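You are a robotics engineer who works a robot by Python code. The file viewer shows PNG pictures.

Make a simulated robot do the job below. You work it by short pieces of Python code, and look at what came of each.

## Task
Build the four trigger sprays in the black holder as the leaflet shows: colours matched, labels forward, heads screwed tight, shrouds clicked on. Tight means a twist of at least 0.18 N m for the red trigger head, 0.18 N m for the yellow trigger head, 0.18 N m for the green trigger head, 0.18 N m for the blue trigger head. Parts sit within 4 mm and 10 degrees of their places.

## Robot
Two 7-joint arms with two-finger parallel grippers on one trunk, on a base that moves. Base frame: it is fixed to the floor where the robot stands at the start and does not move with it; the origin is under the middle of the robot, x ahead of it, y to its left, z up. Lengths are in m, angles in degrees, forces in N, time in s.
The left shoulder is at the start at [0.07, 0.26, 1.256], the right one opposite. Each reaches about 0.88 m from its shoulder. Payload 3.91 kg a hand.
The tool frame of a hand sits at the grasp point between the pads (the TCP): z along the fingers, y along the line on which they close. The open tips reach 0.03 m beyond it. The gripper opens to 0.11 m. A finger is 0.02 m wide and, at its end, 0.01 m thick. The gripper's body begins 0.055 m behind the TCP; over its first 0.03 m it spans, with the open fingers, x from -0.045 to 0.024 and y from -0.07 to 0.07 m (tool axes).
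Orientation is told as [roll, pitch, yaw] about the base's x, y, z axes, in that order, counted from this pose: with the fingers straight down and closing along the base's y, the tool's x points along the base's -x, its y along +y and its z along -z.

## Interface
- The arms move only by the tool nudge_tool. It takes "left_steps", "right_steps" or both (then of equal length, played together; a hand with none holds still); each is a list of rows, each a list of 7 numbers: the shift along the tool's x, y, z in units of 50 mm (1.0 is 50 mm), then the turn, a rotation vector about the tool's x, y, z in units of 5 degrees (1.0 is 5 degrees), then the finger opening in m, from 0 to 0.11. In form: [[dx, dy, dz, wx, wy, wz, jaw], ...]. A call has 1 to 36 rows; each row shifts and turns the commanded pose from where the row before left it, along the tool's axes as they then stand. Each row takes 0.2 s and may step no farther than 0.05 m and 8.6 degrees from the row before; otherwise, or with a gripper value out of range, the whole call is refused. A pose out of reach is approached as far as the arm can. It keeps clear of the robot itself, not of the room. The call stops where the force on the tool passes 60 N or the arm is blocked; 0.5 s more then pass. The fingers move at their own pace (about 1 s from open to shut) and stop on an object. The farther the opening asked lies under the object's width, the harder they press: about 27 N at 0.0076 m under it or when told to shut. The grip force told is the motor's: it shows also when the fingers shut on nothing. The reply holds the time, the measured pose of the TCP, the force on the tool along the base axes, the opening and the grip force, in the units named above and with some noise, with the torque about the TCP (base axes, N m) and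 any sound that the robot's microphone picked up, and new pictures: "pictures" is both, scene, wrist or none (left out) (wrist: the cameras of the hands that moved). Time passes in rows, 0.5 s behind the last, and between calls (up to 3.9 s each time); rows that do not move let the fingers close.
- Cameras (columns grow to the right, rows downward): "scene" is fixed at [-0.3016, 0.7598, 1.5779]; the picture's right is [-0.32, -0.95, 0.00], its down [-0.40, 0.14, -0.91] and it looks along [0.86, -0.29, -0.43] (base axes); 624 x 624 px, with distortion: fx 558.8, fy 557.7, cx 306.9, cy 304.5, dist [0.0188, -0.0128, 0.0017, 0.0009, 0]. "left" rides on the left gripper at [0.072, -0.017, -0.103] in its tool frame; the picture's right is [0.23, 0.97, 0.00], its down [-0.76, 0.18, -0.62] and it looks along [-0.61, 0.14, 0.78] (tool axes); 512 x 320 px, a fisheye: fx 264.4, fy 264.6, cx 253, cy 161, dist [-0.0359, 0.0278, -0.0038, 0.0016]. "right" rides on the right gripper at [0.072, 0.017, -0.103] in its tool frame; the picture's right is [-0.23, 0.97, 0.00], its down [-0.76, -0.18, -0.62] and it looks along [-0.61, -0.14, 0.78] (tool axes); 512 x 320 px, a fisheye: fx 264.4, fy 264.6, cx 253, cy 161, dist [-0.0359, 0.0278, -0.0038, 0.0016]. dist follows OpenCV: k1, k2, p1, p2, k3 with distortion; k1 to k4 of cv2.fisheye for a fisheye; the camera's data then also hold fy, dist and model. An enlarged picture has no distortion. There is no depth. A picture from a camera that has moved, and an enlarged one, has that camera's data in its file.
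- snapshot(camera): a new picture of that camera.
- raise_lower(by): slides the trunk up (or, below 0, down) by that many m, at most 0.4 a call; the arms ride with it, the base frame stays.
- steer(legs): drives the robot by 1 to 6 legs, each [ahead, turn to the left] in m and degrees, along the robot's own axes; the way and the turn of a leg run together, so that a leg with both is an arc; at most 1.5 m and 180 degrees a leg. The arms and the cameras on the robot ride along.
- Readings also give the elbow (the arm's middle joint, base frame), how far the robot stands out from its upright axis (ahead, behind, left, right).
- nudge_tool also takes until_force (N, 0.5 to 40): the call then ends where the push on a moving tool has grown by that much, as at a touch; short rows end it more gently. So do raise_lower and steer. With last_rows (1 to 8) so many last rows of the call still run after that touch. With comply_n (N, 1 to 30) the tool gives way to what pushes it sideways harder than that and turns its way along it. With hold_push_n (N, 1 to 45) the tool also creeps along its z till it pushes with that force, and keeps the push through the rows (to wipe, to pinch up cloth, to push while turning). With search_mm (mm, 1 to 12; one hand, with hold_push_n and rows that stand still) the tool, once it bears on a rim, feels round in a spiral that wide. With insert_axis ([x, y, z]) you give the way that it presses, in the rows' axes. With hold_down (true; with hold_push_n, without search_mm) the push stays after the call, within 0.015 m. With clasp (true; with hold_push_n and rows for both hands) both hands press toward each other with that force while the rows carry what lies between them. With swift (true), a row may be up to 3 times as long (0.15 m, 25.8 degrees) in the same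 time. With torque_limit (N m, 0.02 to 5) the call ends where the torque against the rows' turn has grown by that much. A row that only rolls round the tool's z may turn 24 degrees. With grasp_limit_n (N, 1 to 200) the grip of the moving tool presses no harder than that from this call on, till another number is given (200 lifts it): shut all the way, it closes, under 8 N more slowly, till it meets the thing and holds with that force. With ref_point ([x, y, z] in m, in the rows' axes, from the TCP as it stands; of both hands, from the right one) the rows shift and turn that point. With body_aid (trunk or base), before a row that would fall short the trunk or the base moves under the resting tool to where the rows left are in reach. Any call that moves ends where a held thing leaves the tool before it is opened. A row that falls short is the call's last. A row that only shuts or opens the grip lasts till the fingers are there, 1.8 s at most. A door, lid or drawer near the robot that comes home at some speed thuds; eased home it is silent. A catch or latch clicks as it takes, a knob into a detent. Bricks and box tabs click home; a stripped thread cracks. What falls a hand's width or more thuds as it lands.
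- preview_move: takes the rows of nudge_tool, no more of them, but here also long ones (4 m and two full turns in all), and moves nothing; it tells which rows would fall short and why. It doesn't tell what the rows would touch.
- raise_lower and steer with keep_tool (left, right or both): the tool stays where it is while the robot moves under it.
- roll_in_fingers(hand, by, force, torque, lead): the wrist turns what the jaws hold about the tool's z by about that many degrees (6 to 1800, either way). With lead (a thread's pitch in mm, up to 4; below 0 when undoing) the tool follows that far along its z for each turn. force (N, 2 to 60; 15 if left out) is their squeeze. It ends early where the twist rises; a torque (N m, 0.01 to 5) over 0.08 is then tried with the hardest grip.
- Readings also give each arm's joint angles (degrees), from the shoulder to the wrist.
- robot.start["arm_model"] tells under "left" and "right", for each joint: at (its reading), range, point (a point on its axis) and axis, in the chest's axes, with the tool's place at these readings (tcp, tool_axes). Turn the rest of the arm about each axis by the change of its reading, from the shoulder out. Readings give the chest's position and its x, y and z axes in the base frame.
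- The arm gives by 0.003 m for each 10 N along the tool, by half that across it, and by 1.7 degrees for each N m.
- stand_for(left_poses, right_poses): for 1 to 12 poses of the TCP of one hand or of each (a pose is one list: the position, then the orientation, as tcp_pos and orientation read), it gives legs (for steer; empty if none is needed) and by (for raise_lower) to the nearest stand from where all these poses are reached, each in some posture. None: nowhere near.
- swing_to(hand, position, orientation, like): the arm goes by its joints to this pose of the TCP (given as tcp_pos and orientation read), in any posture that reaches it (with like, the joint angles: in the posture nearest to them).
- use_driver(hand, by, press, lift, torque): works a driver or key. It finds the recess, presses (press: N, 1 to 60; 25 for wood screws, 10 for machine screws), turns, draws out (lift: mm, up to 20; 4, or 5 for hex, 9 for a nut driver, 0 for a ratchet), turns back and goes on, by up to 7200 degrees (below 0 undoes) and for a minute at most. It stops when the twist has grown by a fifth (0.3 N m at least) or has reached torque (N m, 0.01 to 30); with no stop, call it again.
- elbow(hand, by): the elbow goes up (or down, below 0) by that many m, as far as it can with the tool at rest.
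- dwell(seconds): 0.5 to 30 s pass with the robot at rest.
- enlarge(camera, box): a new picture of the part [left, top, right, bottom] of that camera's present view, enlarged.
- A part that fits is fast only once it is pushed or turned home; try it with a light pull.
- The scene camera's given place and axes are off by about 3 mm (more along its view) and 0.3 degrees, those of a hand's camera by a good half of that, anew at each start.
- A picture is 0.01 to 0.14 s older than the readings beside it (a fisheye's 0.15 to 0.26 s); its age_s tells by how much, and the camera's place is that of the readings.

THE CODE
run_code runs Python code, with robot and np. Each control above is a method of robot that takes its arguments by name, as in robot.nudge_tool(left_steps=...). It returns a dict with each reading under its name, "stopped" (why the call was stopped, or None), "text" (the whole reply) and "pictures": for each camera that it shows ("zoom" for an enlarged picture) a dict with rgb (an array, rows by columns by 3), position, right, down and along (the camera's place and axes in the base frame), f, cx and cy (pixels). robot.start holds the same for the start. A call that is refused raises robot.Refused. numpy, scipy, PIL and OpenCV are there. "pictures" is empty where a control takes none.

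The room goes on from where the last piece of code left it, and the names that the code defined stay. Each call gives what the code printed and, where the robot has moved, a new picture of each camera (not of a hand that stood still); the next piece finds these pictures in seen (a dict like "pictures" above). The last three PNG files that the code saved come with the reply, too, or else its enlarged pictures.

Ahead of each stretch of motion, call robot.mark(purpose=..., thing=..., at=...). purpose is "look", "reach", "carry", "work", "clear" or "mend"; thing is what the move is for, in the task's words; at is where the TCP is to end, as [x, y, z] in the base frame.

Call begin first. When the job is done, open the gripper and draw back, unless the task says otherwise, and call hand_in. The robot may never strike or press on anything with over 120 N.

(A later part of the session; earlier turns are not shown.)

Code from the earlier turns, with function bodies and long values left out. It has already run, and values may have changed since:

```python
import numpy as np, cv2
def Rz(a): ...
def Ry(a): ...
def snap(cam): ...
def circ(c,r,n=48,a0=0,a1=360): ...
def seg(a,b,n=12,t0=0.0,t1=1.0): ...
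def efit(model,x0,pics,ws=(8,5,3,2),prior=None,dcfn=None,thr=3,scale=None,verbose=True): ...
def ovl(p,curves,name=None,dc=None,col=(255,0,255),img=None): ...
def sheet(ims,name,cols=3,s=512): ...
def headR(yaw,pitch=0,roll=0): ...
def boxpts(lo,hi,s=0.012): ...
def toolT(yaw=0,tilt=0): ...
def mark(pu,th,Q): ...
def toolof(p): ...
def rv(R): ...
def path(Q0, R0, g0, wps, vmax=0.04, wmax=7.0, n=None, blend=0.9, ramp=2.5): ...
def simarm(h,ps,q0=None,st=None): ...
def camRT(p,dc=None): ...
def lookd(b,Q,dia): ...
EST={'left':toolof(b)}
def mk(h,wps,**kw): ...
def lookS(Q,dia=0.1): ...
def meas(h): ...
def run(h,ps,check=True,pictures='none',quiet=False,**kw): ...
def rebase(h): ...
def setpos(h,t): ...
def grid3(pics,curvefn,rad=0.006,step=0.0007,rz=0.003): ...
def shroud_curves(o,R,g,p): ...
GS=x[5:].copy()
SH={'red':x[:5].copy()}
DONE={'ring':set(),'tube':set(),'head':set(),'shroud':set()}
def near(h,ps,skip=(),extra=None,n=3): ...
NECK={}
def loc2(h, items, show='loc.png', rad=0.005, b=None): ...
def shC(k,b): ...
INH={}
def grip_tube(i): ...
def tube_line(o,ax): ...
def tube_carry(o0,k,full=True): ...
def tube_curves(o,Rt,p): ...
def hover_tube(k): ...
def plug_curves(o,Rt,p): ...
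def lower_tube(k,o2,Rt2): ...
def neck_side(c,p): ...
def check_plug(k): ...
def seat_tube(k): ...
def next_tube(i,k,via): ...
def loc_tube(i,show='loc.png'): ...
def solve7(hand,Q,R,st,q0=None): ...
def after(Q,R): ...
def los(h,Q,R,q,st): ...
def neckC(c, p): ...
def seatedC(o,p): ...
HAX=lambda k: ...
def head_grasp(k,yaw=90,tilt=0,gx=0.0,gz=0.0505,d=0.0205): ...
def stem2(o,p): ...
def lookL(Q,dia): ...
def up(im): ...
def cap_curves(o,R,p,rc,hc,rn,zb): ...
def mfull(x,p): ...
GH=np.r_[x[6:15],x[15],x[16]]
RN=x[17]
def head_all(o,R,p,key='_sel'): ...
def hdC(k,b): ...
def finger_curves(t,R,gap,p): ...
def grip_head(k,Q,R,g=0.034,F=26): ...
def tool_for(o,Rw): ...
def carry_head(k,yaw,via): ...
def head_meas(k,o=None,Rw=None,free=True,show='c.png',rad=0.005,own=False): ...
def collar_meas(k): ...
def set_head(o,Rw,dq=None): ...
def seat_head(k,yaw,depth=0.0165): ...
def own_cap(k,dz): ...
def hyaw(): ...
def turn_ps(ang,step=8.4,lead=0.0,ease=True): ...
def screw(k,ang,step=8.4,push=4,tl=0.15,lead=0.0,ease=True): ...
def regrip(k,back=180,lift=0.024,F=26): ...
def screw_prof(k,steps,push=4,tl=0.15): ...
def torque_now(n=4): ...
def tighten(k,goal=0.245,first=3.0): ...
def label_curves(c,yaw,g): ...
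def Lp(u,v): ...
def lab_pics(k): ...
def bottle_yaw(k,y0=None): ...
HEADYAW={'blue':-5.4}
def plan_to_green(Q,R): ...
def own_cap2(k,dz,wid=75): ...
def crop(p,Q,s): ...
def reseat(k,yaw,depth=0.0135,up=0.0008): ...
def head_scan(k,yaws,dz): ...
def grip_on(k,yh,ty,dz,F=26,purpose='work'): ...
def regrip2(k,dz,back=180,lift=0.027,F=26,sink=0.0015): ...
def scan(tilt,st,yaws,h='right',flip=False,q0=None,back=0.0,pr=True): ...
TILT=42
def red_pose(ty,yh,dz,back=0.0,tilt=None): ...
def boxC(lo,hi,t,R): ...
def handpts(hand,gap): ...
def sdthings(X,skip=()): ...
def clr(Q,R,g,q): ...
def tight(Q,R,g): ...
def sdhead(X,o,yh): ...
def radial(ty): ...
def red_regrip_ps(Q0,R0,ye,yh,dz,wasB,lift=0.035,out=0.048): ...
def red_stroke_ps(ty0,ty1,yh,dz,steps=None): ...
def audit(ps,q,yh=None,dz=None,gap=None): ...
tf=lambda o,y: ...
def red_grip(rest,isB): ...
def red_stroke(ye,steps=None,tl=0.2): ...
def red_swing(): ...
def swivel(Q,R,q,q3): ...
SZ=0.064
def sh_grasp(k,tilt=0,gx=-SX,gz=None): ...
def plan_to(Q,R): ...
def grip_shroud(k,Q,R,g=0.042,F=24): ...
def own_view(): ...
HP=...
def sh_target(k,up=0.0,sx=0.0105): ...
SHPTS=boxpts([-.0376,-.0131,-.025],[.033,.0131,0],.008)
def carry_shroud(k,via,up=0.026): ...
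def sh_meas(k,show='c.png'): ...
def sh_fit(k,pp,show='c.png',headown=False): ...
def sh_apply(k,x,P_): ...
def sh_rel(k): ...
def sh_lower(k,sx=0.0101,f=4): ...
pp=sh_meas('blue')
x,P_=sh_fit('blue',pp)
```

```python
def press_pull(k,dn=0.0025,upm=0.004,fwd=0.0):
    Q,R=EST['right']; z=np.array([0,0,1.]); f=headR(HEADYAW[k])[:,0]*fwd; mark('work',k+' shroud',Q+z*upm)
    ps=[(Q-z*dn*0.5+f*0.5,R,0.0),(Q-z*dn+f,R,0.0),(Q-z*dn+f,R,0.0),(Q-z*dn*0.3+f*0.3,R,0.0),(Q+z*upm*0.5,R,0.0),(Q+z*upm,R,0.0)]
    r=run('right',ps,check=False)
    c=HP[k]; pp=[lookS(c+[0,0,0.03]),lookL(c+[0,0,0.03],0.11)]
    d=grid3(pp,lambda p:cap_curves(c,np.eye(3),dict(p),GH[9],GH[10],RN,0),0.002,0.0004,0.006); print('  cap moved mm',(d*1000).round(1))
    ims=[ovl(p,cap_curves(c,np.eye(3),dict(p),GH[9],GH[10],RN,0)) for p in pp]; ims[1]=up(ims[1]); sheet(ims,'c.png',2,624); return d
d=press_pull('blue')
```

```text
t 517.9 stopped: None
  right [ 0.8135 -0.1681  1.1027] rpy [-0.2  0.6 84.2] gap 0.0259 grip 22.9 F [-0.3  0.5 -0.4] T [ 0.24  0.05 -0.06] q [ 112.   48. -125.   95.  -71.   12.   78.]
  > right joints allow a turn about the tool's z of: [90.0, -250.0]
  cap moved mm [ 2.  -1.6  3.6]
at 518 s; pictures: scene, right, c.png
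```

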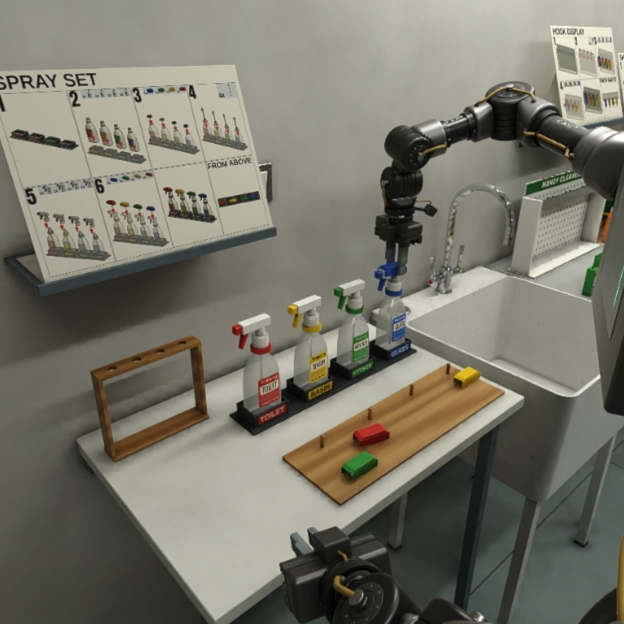

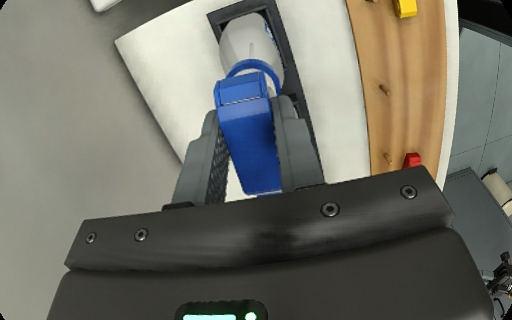

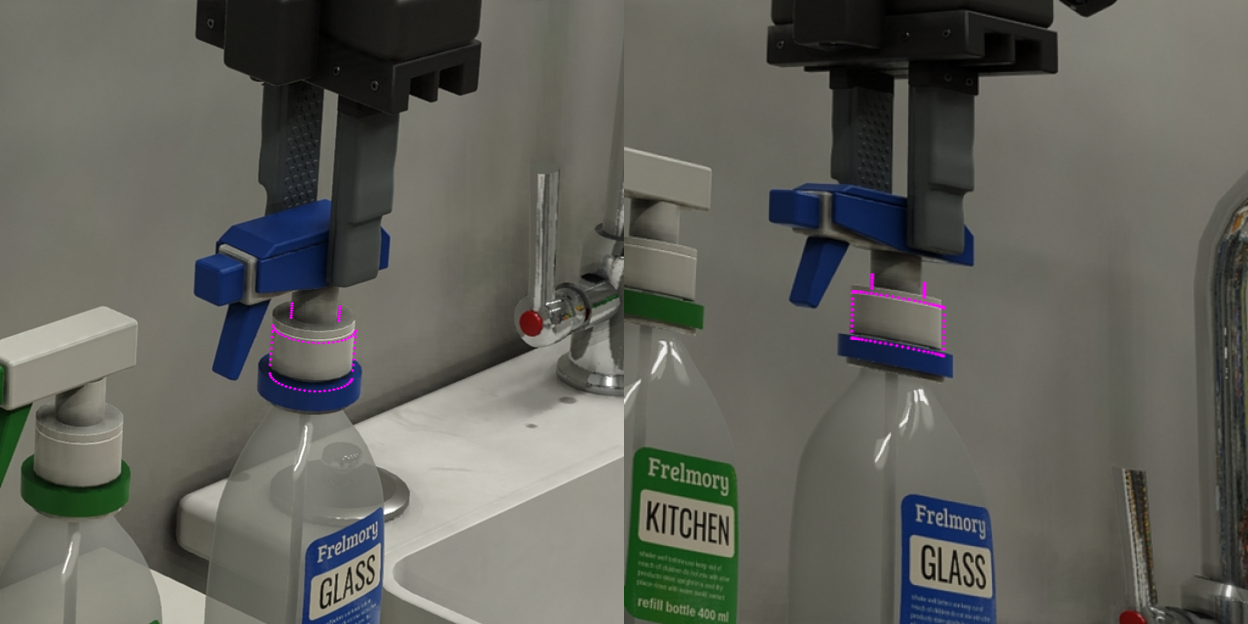

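```python
def set_down_and_release(k,dn=0.0038,g=0.042):
    Q,R=EST['right']; z=np.array([0,0,1.]); mark('clear',k+' shroud',Q+z*0.04)
    r=run('right',[(Q-z*dn*0.6,R,0.0),(Q-z*dn,R,0.0),(Q-z*dn,R,0.0),(Q-z*dn,R,g)],check=False); rebase('right'); DONE['shroud'].add(k); return r
r=set_down_and_release('blue')
Qg,Rg=sh_grasp('green',0); Q,R=EST['right']
ps=mk('right',[(Q+[0,0,0.04],R,0.042),(np.array([0.72,-0.10,1.14]),Rg,0.042),(Qg+[0.02,-0.04,0.13],Rg,0.042),(Qg+[0,0,0.04],Rg,0.042,0.6)],blend=0.9)
simarm('right',ps); nn=near('right',ps); print(nn,near('right',[(Qg,Rg,0.042)])); assert nn[0][1]>3
mark('reach','green shroud',Qg); r=run('right',ps)
b=snap('right'); b=loc2('right',[shC('green',b)],b=b); t,Rt=toolof(b); print(t,(t-EST['right'][0])*1000)
Q,R=EST['right']; pp=[lookS(Q),lookL(Q,0.11)]; d=grid3(pp,lambda p:finger_curves(Q,R,0.042,p),0.005,0.0004,0.005); print('fingers by scene+left',d*1000)
bottle_yaw('blue'); c=HP['blue']+[0,0.01,0.03]; sheet([lookS(c)['rgb'],up(lookL(c,0.11)['rgb'])],'a.png',2,624)
```

```text
t 518.9 stopped: None
  right [ 0.8132 -0.1703  1.0989] rpy [-0.3  0.5 84.2] gap 0.0421 grip 0.1 F [ 0.  -0.  -0.5] T [-0.    0.02 -0.03] q [ 111.   48. -125.   95.  -70.   12.   78.]
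  > right joints allow a turn about the tool's z of: [90.0, -250.0]
  sim right 19 rows; err 0.000 margin 14 hand-shelf 0.130 arm-shelf 0.143 q7 79..125 end q [  84.   -9. -117.   80.  -63.   -1.  117.]
[('top blue', 5.4), ('shroud green', 20.5), ('shroud red', 31.4)] [('board', 3.8), ('shroud green', 7.7), ('shroud red', 24.1)]
t 523.1 stopped: None
  right [0.5536 0.1989 0.9299] rpy [-0.5  0.1 90. ] gap 0.0421 grip 0.1 F [-0.7 -0.2 -0.1] T [ 0.01 -0.    0.04] q [  85.   -9. -119.   81.  -62.   -1.  118.]
  > right joints allow a turn about the tool's z of: [60.0, -300.0]
n [89] rms 0.68
  cor [ 1.   1.7 -3.8] [0.03 0.08 0.01]
[0.5541 0.201  0.9272] [ 0.5473 -0.2681 -2.6002]
fingers by scene+left [-0.2 -0.6 -0.2]
  bottle blue yaw 2.9 [ 0.4 -1.1]
at 523 s; pictures: scene, right, loc.png, a.png
```

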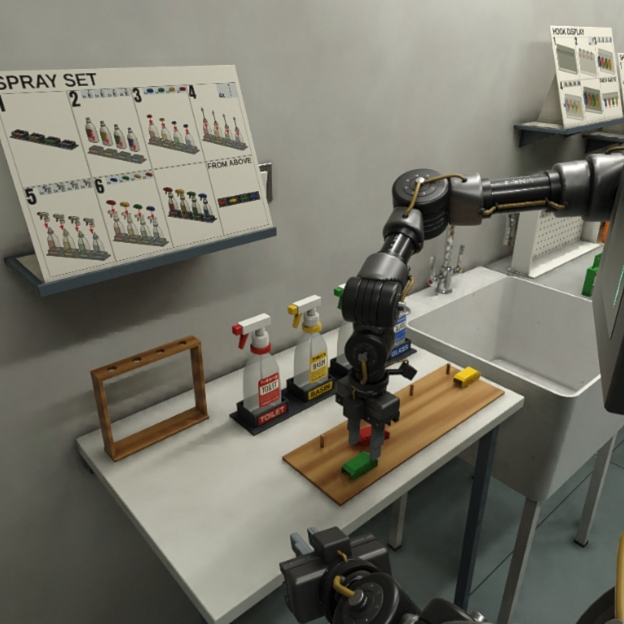

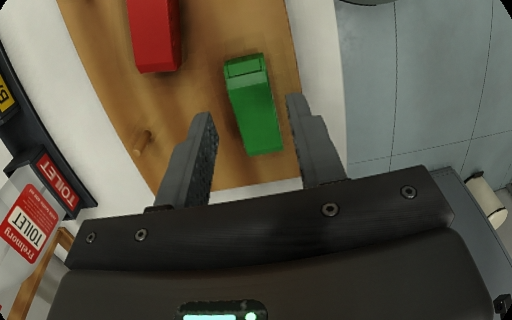

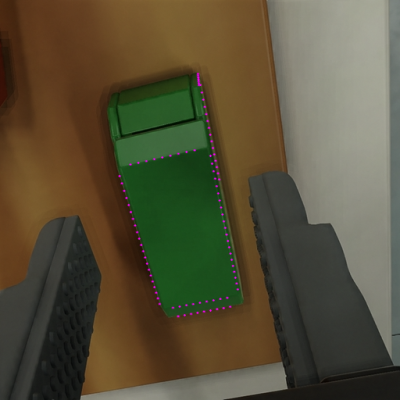

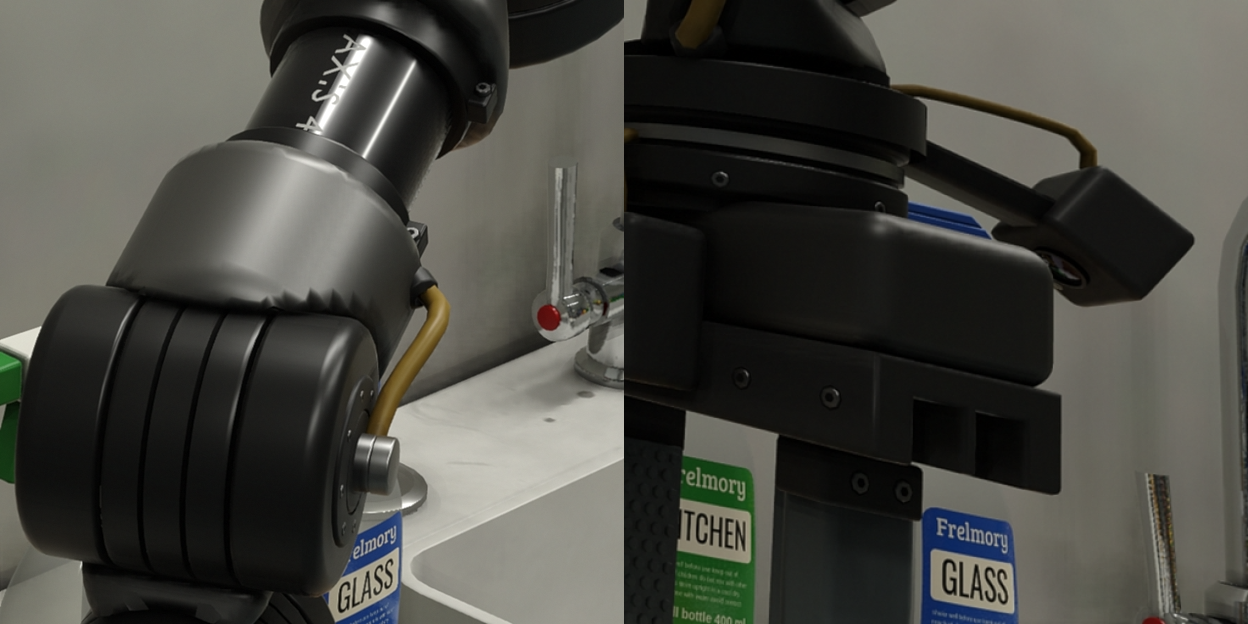

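```python
setpos('right',EST['right'][0]+[0.0004,-0.0007,-0.0007])
r=grip_shroud('green',Qg,Rg)
r=carry_shroud('green',[np.array([0.62,0.12,1.04]),np.array([0.75,-0.005,1.125])],up=0.025)
pp=sh_meas('green'); x,P_=sh_fit('green',pp)
```

```text
err mm [ 0.4 -0.7 -0.7]
t 525.4 stopped: None
  right [0.5529 0.1992 0.8906] rpy [-0.5  0.1 89.9] gap 0.0265 grip 23.4 F [ 0.3 -0.   0.1] T [ 0.02  0.01 -0.01] q [  80.  -10. -119.   76.  -61.   -4.  114.]
  > right joints allow a turn about the tool's z of: [70.0, -300.0]
  sim right 16 rows; err 0.000 margin 14 hand-shelf 0.130 arm-shelf 0.143 q7 85..124 end q [ 112.   29. -127.   86.  -66.   21.   85.]
[('top green', 4.5), ('shroud red', 43.5), ('bottle green', 47.2)]
t 528.9 stopped: None
  right [ 0.8137 -0.0379  1.126 ] rpy [-0.3  0.  87.7] gap 0.0264 grip 23.0 F [-0.3  0.   0.1] T [-0.02 -0.01 -0.02] q [ 110.   30. -121.   86.  -70.   18.   83.]
  > right joints allow a turn about the tool's z of: [90.0, -260.0]
n [244, 255, 79] rms 0.67
  hand [-1.  -0.4  4. ] in hand [0.8 0.2 0.2] [-0.4  0.4] head [-0.4  0.5  0.2] -0.3
  shroud in head frame mm [10.3  0.9 93.1] deg [-0.  -0.4  0.7]
at 529 s; pictures: scene, right, c.png
```

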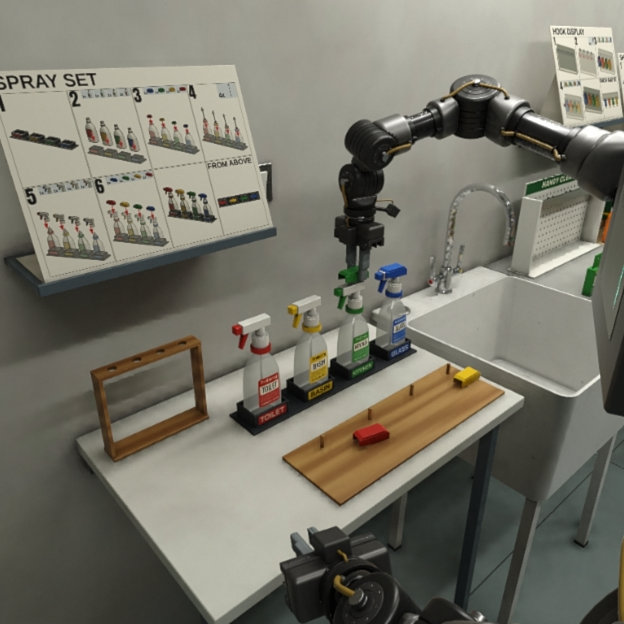

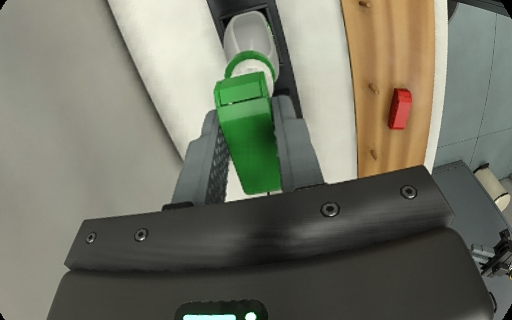

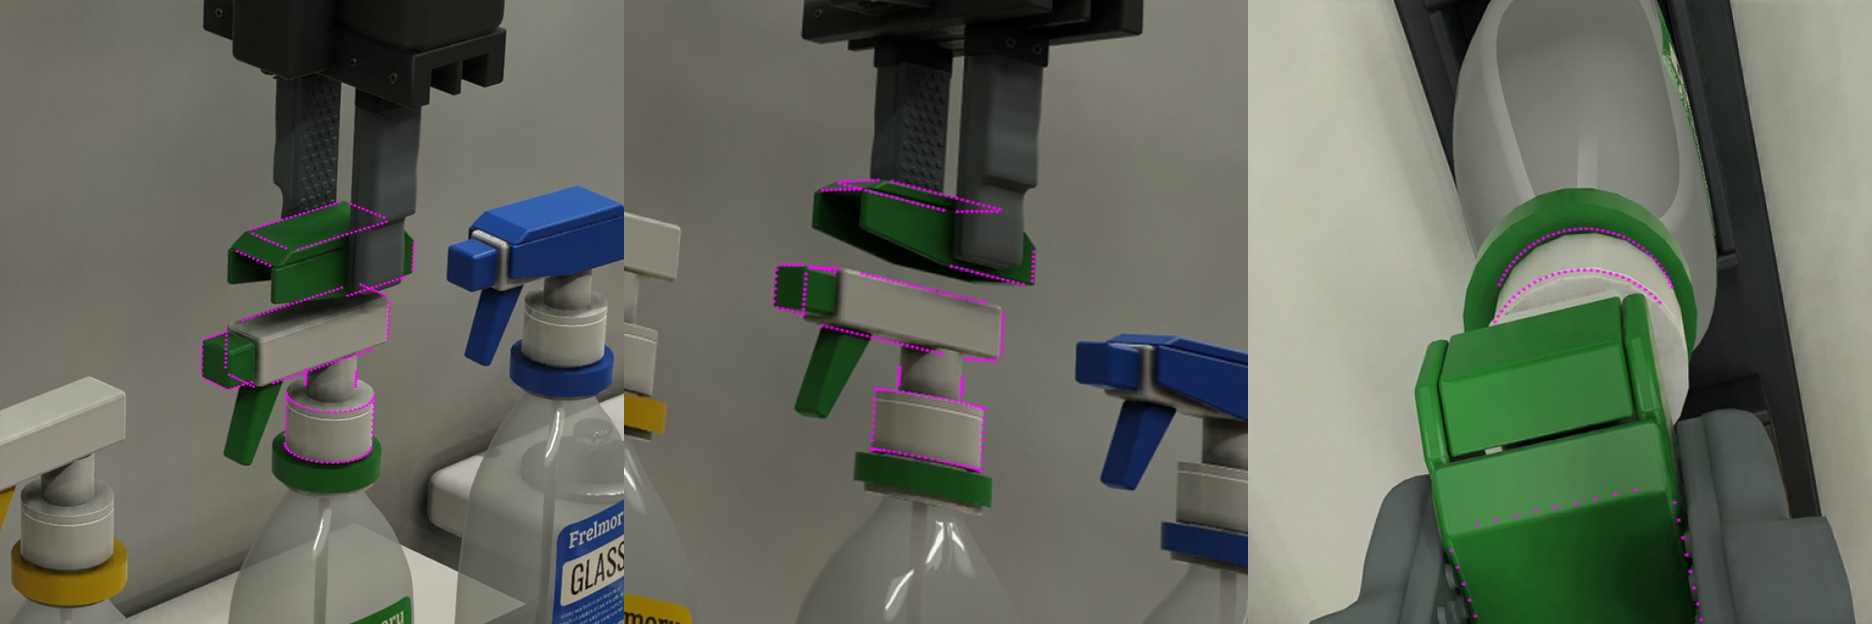

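```python
def sh_apply(k,x,P_):
    Q,R=EST['right']; Rs=R@INH['R']@Rz(0.4*x[7]); setpos('right',Q+x[:3]); Q=EST['right'][0]; INH['p']=R.T@(P_[0]-Q); INH['R']=R.T@Rs; HP[k]=P_[2]; HEADYAW[k]+=0.6*x[11]
sh_apply('green',x,P_); r=sh_lower('green',0.0103)
if 'snap' in r['text']: d=press_pull('green')
else: pp=sh_meas('green'); x,P_=sh_fit('green',pp)
```

```text
err mm [-0.6 -1.1  3.3]
t 530.6 stopped: stopped in row 6 (right hand): the force on the tool changed by as much as was asked; the commanded pose now lies on the row's line, as far along as the tool got
  right [ 0.8155 -0.0359  1.1188] rpy [-0.3  0.  87.7] gap 0.0264 grip 23.0 F [ 1.4 -0.1  1.4] T [0.04 0.01 0.01] q [ 109.   30. -121.   85.  -70.   18.   83.]
  > right joints allow a turn about the tool's z of: [90.0, -260.0]
  > stopped in row 6 (right hand): the force on the tool changed by as much as was asked; the commanded pose now lies on the row's line, as far along as the tool got
  est [ 0.8146 -0.0354  1.1222] meas [ 0.8139 -0.0366  1.122 ]
  shroud in head frame [10.3  0.2 89. ]
n [233, 250, 87] rms 0.69
  hand [ 2.8  0.1 -6.1] in hand [-0.1  0.2  1.5] [-0.8 -0.1] head [ 0.2 -0.   0.1] 0.0
  shroud in head frame mm [10.4 -2.2 84.4] deg [ 0.  -0.8 -0. ]
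at 531 s; pictures: scene, right, c.png
```

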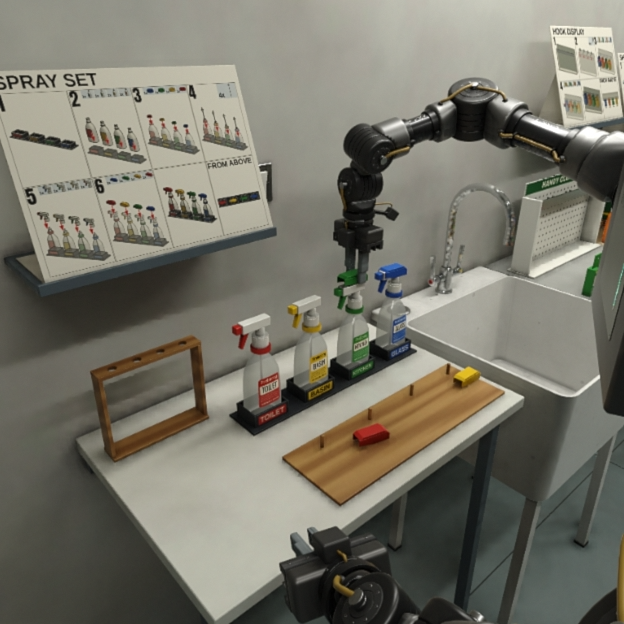

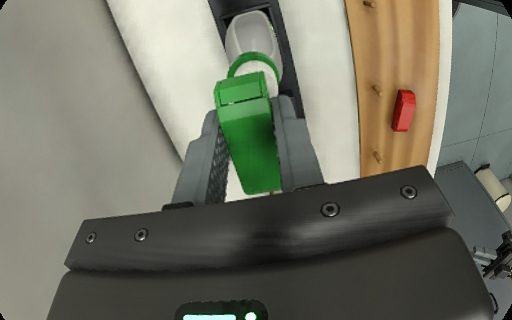

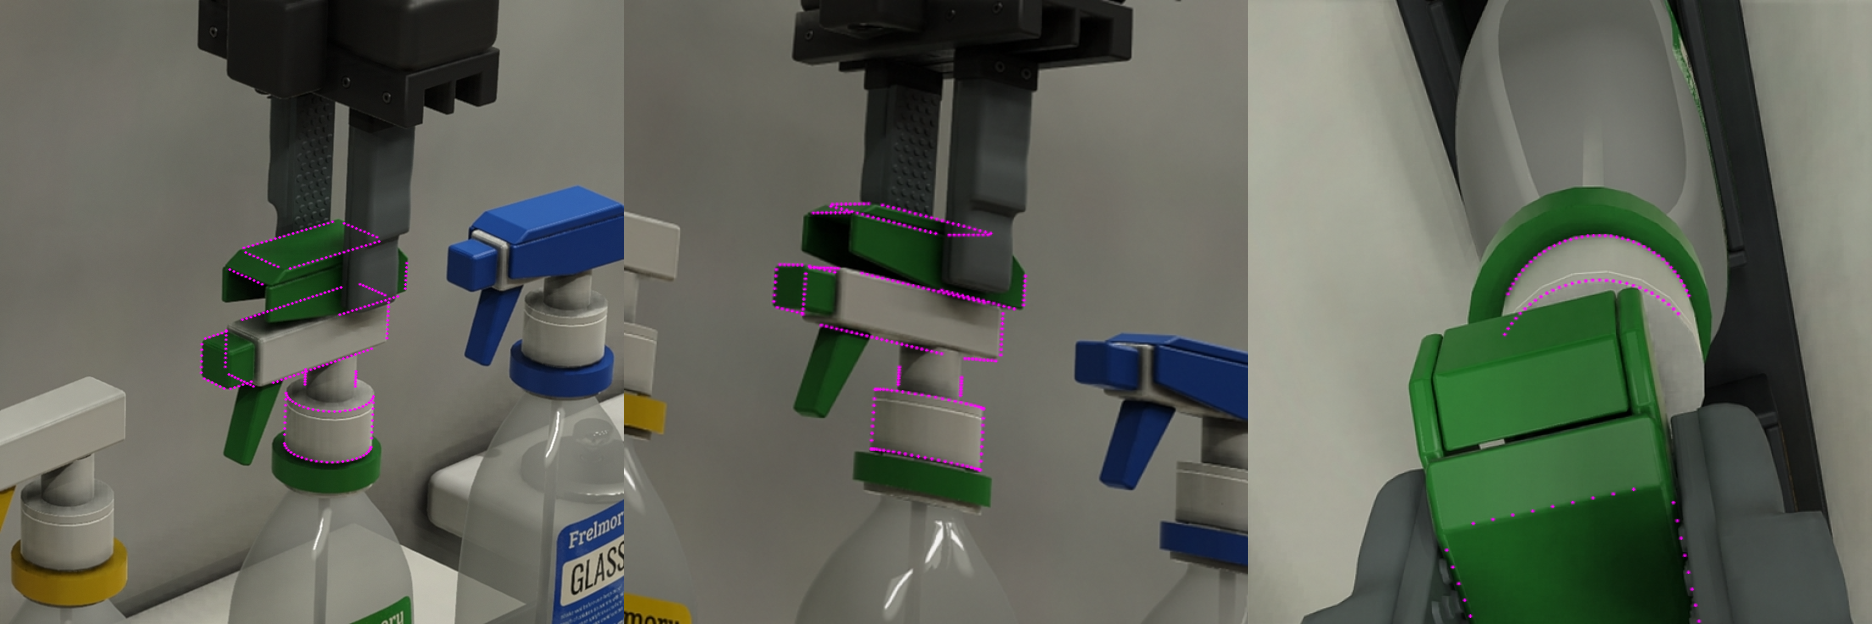

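```python
def sh_shift(k,x,P_,up=0.001,sx=0.0103):
    rel=P_[3].T@(P_[0]-P_[2]); Q,R=EST['right']; setpos('right',Q+x[:3]); Q=EST['right'][0]; INH['p']=R.T@(P_[0]-Q); HP[k]=P_[2]
    d=P_[3]@np.array([sx-rel[0],-rel[1],up]); mark('mend',k+' shroud',Q+d-[0,0,rel[2]+up-SZ])
    return run('right',[(Q+d*[0.3,0.3,1],R,0.0),(Q+d,R,0.0)],check=False)
r=sh_shift('green',x,P_)
pp=sh_meas('green'); x,P_=sh_fit('green',pp)
```

```text
err mm [ 2.2 -1.  -2.8]
t 531.2 stopped: None
  right [ 0.8137 -0.0373  1.1188] rpy [-0.3  0.  87.7] gap 0.0264 grip 23.6 F [-0.2  0.4  0.5] T [ 0.01  0.02 -0.02] q [ 109.   30. -121.   86.  -70.   18.   83.]
  > right joints allow a turn about the tool's z of: [90.0, -260.0]
n [235, 251, 89] rms 0.74
  hand [ 0.9 -0.7 -2.7] in hand [-0.6 -0.2  1.3] [-1.1  0.2] head [-0.9 -1.  -0.2] 0.8
  shroud in head frame mm [10.  -2.2 84.2] deg [-0.  -1.1 -0.6]
at 531 s; pictures: scene, c.png
```

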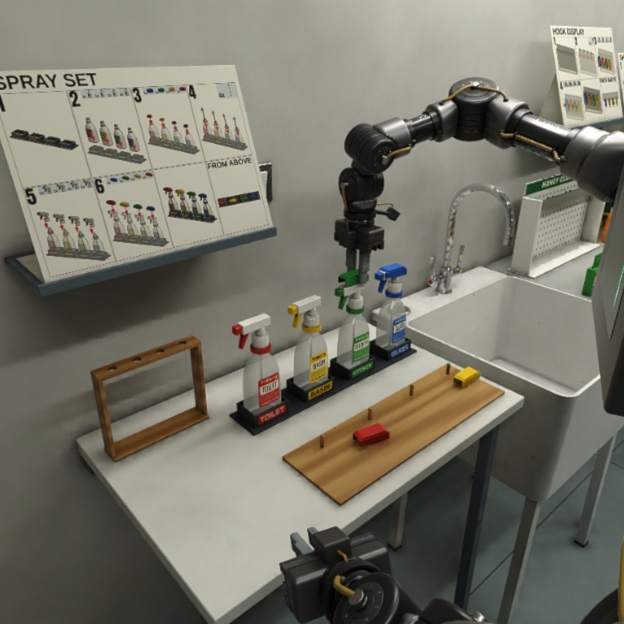

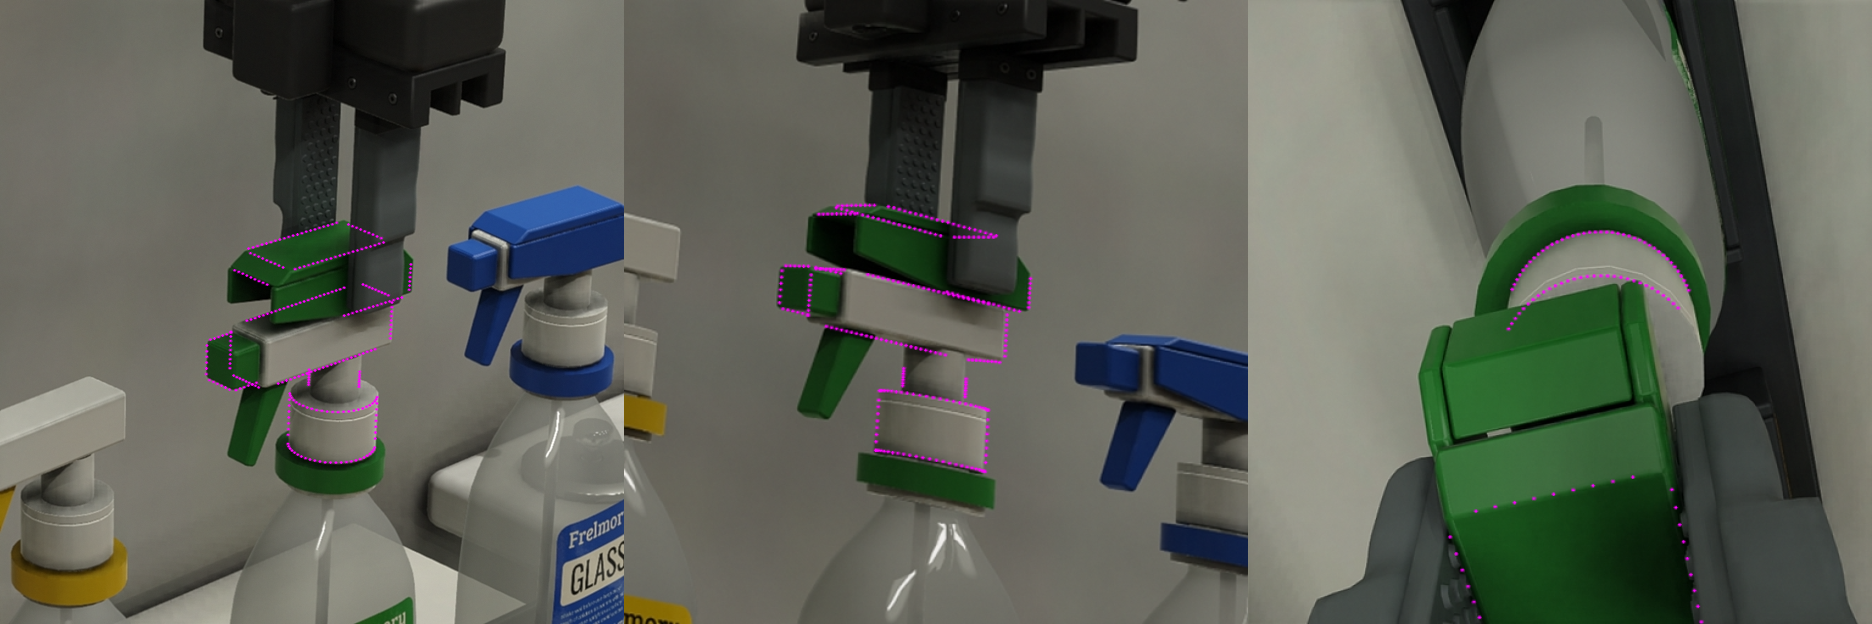

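```python
P2=(P_[0],P_[1],HP['green'].copy(),headR(HEADYAW['green']))
r=sh_shift('green',x,P2,up=0.003)
pp=sh_meas('green'); x,P_=sh_fit('green',pp)
```

```text
err mm [ 3.1 -1.7 -5.5]
t 531.8 stopped: None
  right [ 0.8117 -0.035   1.121 ] rpy [-0.3  0.  87.7] gap 0.0264 grip 23.3 F [-0.8  1.1  0.5] T [-0.01  0.   -0.01] q [ 109.   30. -121.   86.  -70.   18.   83.]
  > right joints allow a turn about the tool's z of: [90.0, -260.0]
n [235, 236, 90] rms 0.71
  hand [-0.3  0.4 -0.9] in hand [-0.7 -0.1  1.1] [-0.7  0. ] head [ 0.1 -0.3 -0.3] -0.1
  shroud in head frame mm [10.3  0.3 87.5] deg [ 0.  -0.7  0.2]
at 532 s; pictures: scene, right, c.png
```

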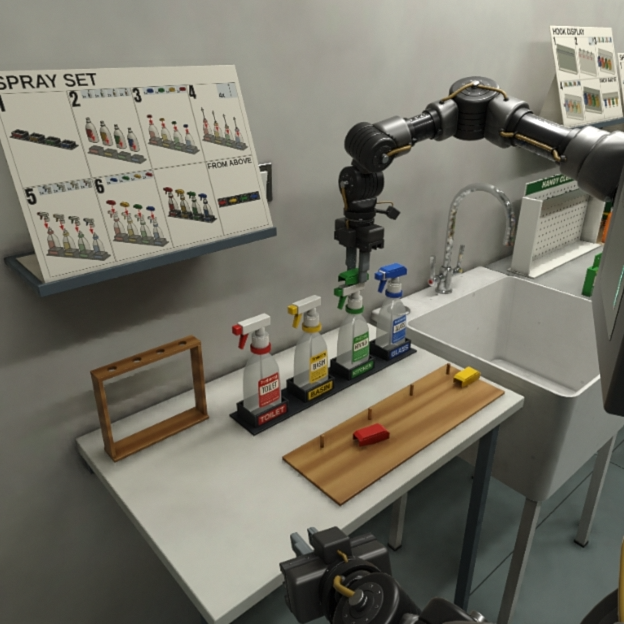

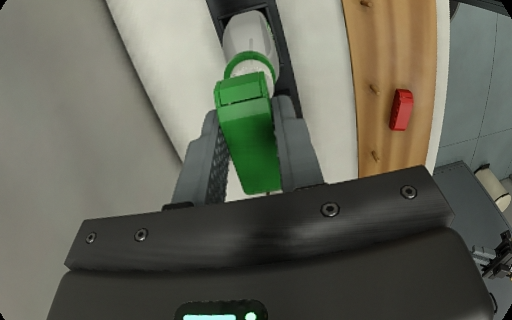

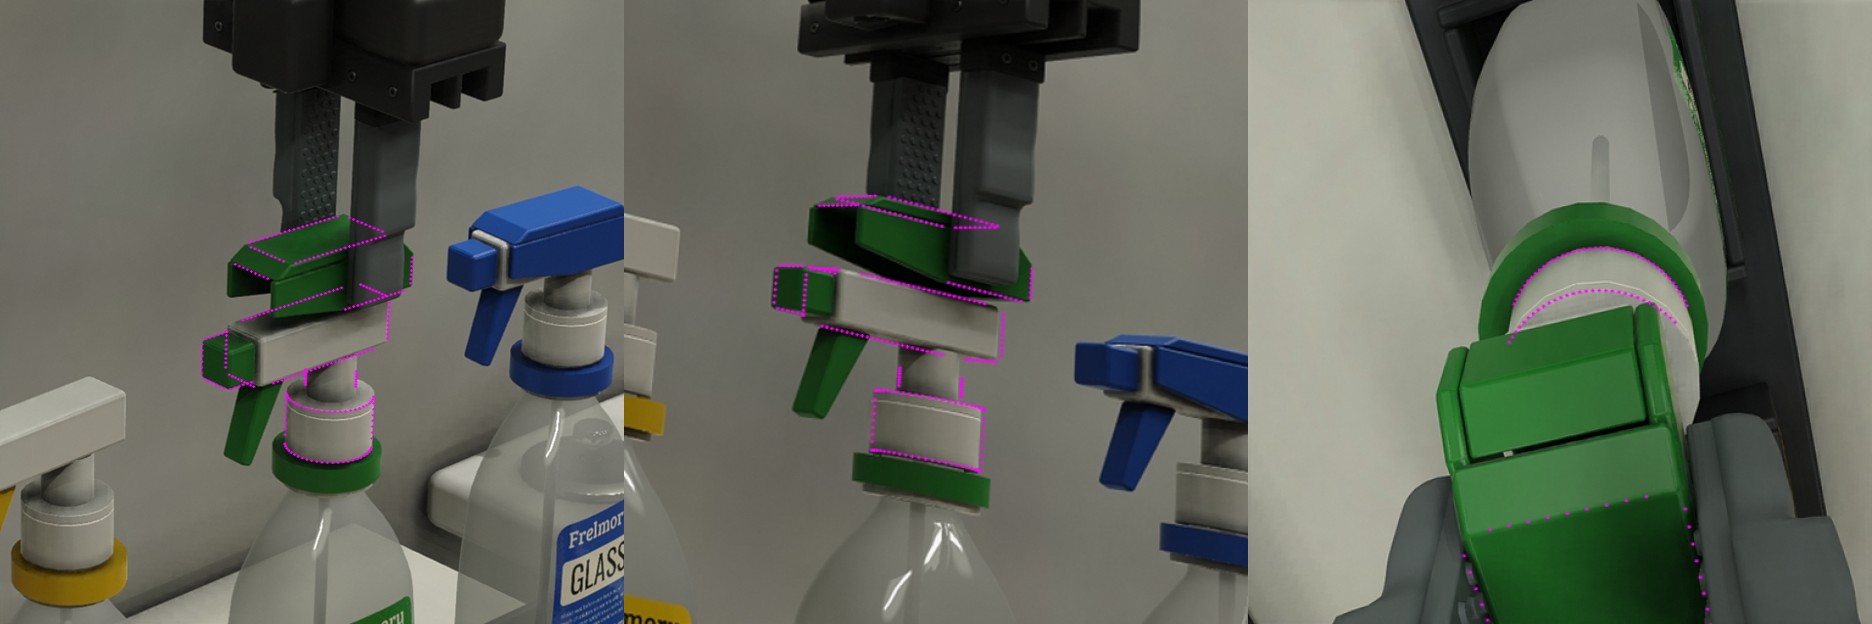

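```python
def sh_down(k,h,f=5):
    Q,R=EST['right']; Q2=Q-[0,0,h-SZ+0.004]; mark('carry',k+' shroud',Q2+[0,0,0.004])
    return run('right',mk('right',[(Q2,R,0.0,0.08)],ramp=1.5),until_force=f)
r=sh_down('green',0.0875)
if 'snap' in r['text']: d=press_pull('green')
else: pp=sh_meas('green'); x,P_=sh_fit('green',pp)
```

```text
t 533.4 stopped: stopped in row 4 (right hand): the force on the tool changed by as much as was asked; the commanded pose now lies on the row's line, as far along as the tool got
  right [ 0.8123 -0.0363  1.118 ] rpy [-0.3  0.  87.7] gap 0.0264 grip 22.9 F [-0.6 -0.3  1.8] T [ 0.01 -0.    0.03] q [ 109.   30. -121.   86.  -70.   17.   84.]
  > right joints allow a turn about the tool's z of: [90.0, -260.0]
  > stopped in row 4 (right hand): the force on the tool changed by as much as was asked; the commanded pose now lies on the row's line, as far along as the tool got
  est [ 0.8151 -0.0346  1.1126] meas [ 0.8142 -0.037   1.1126]
n [232, 253, 87] rms 0.68
  hand [-1.1  1.1  1. ] in hand [-0.6 -0.1  1.1] [-0.8 -0.1] head [0.1 0.1 0.1] -0.0
  shroud in head frame mm [10.7  1.2 84.2] deg [ 0.  -0.8  0. ]
at 534 s; pictures: scene, right, c.png
```

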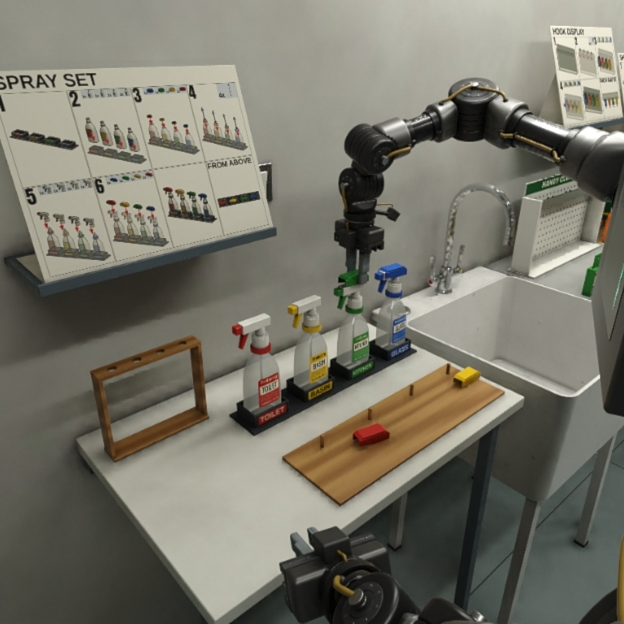

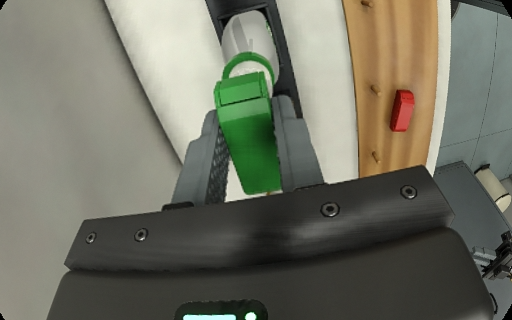

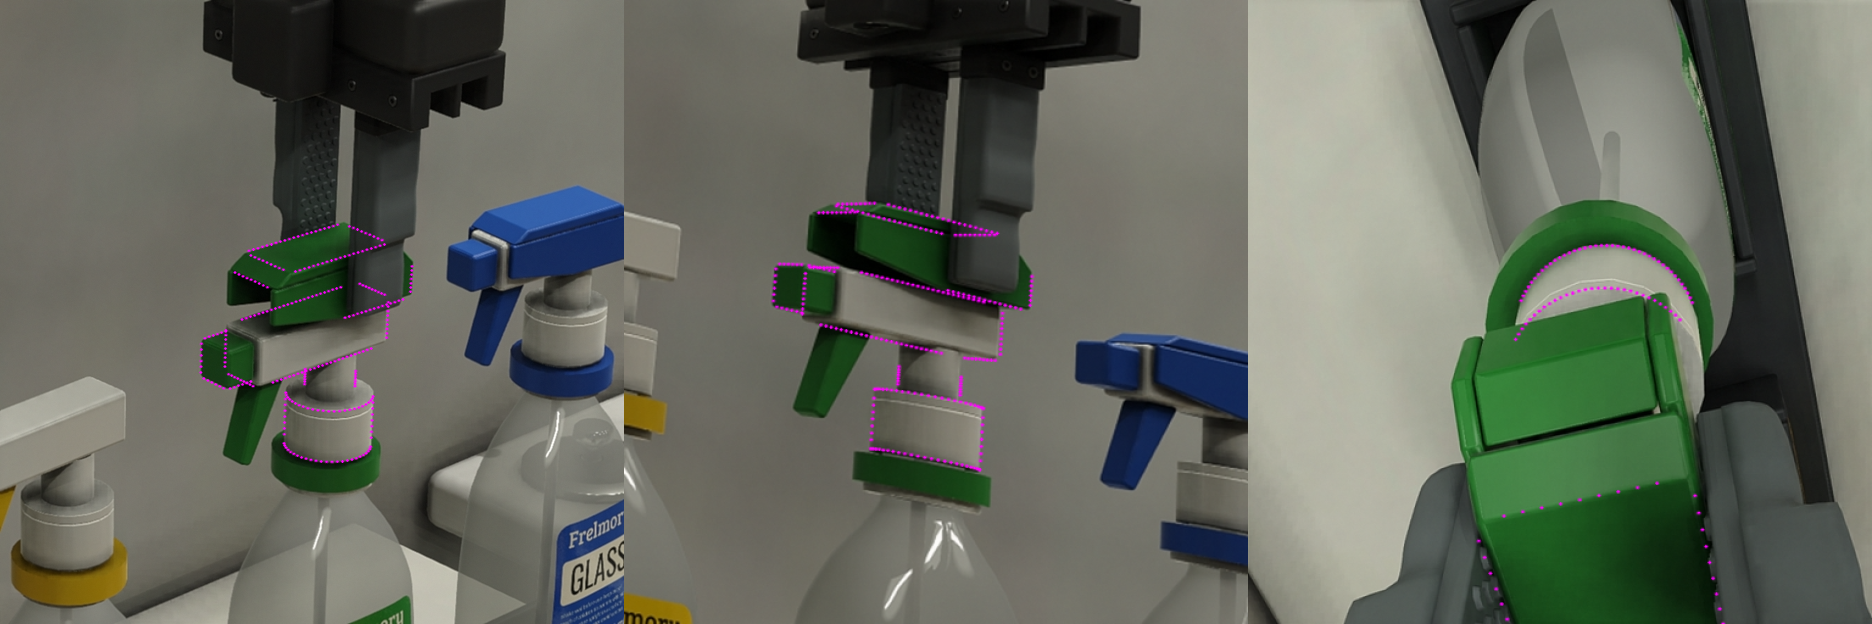

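```python
def sh_retry(k,dx,dy,h=0.0842,up=0.0025):
    Q,R=EST['right']; d=headR(HEADYAW[k])@np.array([dx,dy,0]); z=np.array([0,0,1.]); Q2=Q+d-z*(h-SZ+0.004); mark('mend',k+' shroud',Q2+z*0.004)
    ps=[(Q+z*up*0.7,R,0.0),(Q+z*up+d*0.6,R,0.0),(Q+z*up+d,R,0.0)]+path(Q+z*up+d,R,0.0,[(Q2,R,0.0,0.08)],ramp=1.5)
    return run('right',ps,until_force=5)
r=sh_retry('green',-0.0006,-0.0012)
if 'snap' in r['text']: d=press_pull('green')
else: pp=sh_meas('green'); x,P_=sh_fit('green',pp)
```

```text
t 536.7 stopped: stopped in row 13 (right hand): the force on the tool changed by as much as was asked; the commanded pose now lies on the row's line, as far along as the tool got
  right [ 0.8126 -0.0354  1.0981] rpy [-0.3  0.  87.7] gap 0.0264 grip 23.7 F [ 0.6  0.2 -0.8] T [ 0.03  0.02 -0.03] q [ 106.   30. -121.   85.  -69.   16.   83.]
  > right joints allow a turn about the tool's z of: [90.0, -260.0]
  > heard: snap
  > stopped in row 13 (right hand): the force on the tool changed by as much as was asked; the commanded pose now lies on the row's line, as far along as the tool got
  est [ 0.8163 -0.0353  1.0932] meas [ 0.815  -0.0366  1.0932]
t 538.3 stopped: None
  right [ 0.8137 -0.0361  1.1013] rpy [-0.3  0.  87.7] gap 0.0264 grip 23.2 F [ 1.  -0.9  0.4] T [ 0.01  0.03 -0.03] q [ 107.   30. -120.   86.  -69.   16.   83.]
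  > right joints allow a turn about the tool's z of: [90.0, -260.0]
  cap moved mm [ 0.8 -1.6  2.4]
at 538 s; pictures: scene, right, c.png
```

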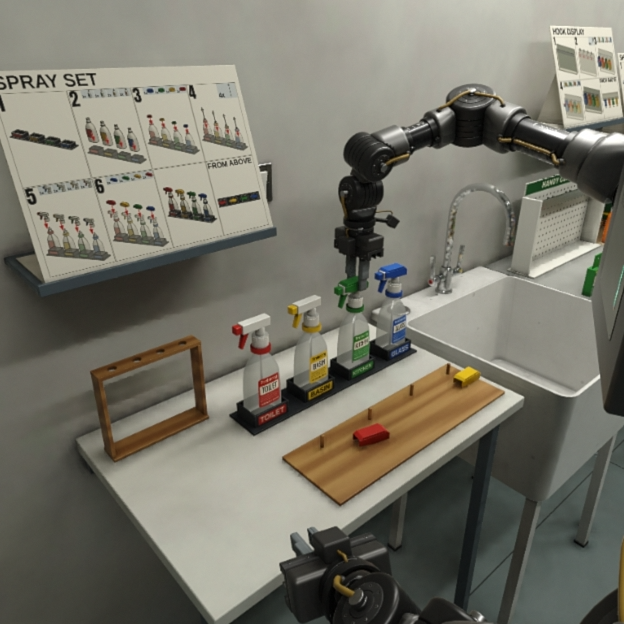

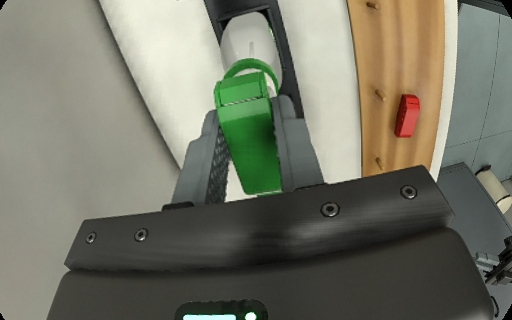

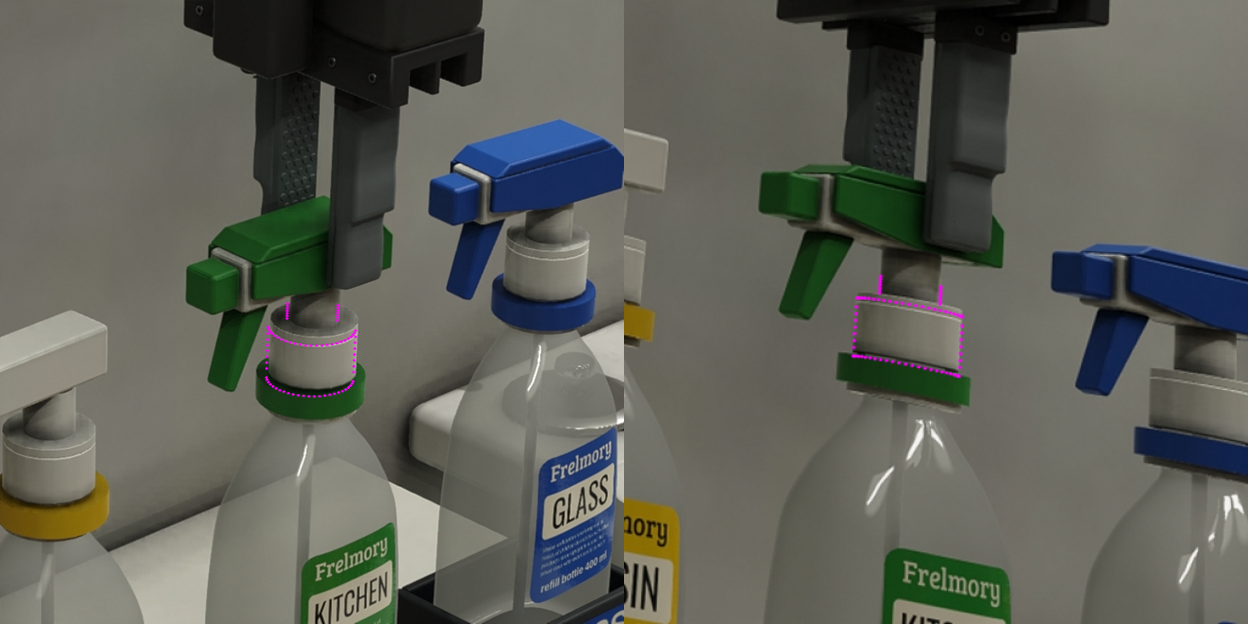

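```python
r=set_down_and_release('green',dn=0.0032)
Qg,Rg=sh_grasp('red',TILT,gx=-0.017); Q,R=EST['right']
ps=mk('right',[(Q+[0,0,0.04],R,0.042),(np.array([0.71,0.0,1.13]),toolT(85,10),0.042),(Qg-Rg[:,2]*0.06+[0.01,0,0.08],Rg,0.042),(Qg-Rg[:,2]*0.04,Rg,0.042,0.6)],blend=0.9)
simarm('right',ps); nn=near('right',ps); print(nn,near('right',[(Qg,Rg,0.042)])); assert nn[0][1]>3
mark('reach','red shroud',Qg); r=run('right',ps)
b=snap('right'); b=loc2('right',[shC('red',b)],b=b); t,Rt=toolof(b); print(t,(t-EST['right'][0])*1000)
Q,R=EST['right']; pp=[lookS(Q),lookL(Q,0.11)]; d=grid3(pp,lambda p:finger_curves(Q,R,0.042,p),0.005,0.0004,0.005); print('fingers by scene+left',d*1000)
ims=[ovl(p,finger_curves(Q+d,R,0.042,p)+shroud_curves(SH['red'][:3],headR(SH['red'][3]),GS,dict(p))) for p in pp]; ims[1]=up(ims[1]); sheet(ims,'a.png',2,624)
```

```text
t 539.3 stopped: None
  right [ 0.8135 -0.0357  1.0995] rpy [-0.2 -0.1 87.4] gap 0.0421 grip 0.0 F [ 0.1  0.  -0.6] T [ 0.01 -0.03 -0.02] q [ 106.   30. -120.   85.  -69.   16.   83.]
  > right joints allow a turn about the tool's z of: [90.0, -260.0]
  sim right 15 rows; err 0.000 margin 14 hand-shelf 0.132 arm-shelf 0.149 q7 74..115 end q [ 52.  40. -96. 117. -18. -42.  74.]
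[('top green', 5.8), ('shroud red', 13.0), ('board', 32.9)] [('board', 3.2), ('shroud red', 7.7), ('shroud yellow', 122.5)]
t 542.7 stopped: None
  right [0.588  0.0745 0.9161] rpy [ -0.2 -42.3  76.9] gap 0.0421 grip 0.0 F [-0.5  1.  -0.2] T [-0.01  0.03  0.01] q [  60.   39. -108.  117.  -11.  -42.   77.]
  > right joints allow a turn about the tool's z of: [100.0, -260.0]
n [79] rms 0.73
  cor [ 2.7  3.3 -3.5] [-0.05  0.13 -0.06]
[0.5902 0.0785 0.9136] [ 3.1101  2.1443 -4.2611]
fingers by scene+left [ 0.6  0.6 -1.8]
at 543 s; pictures: scene, right, loc.png, a.png
```

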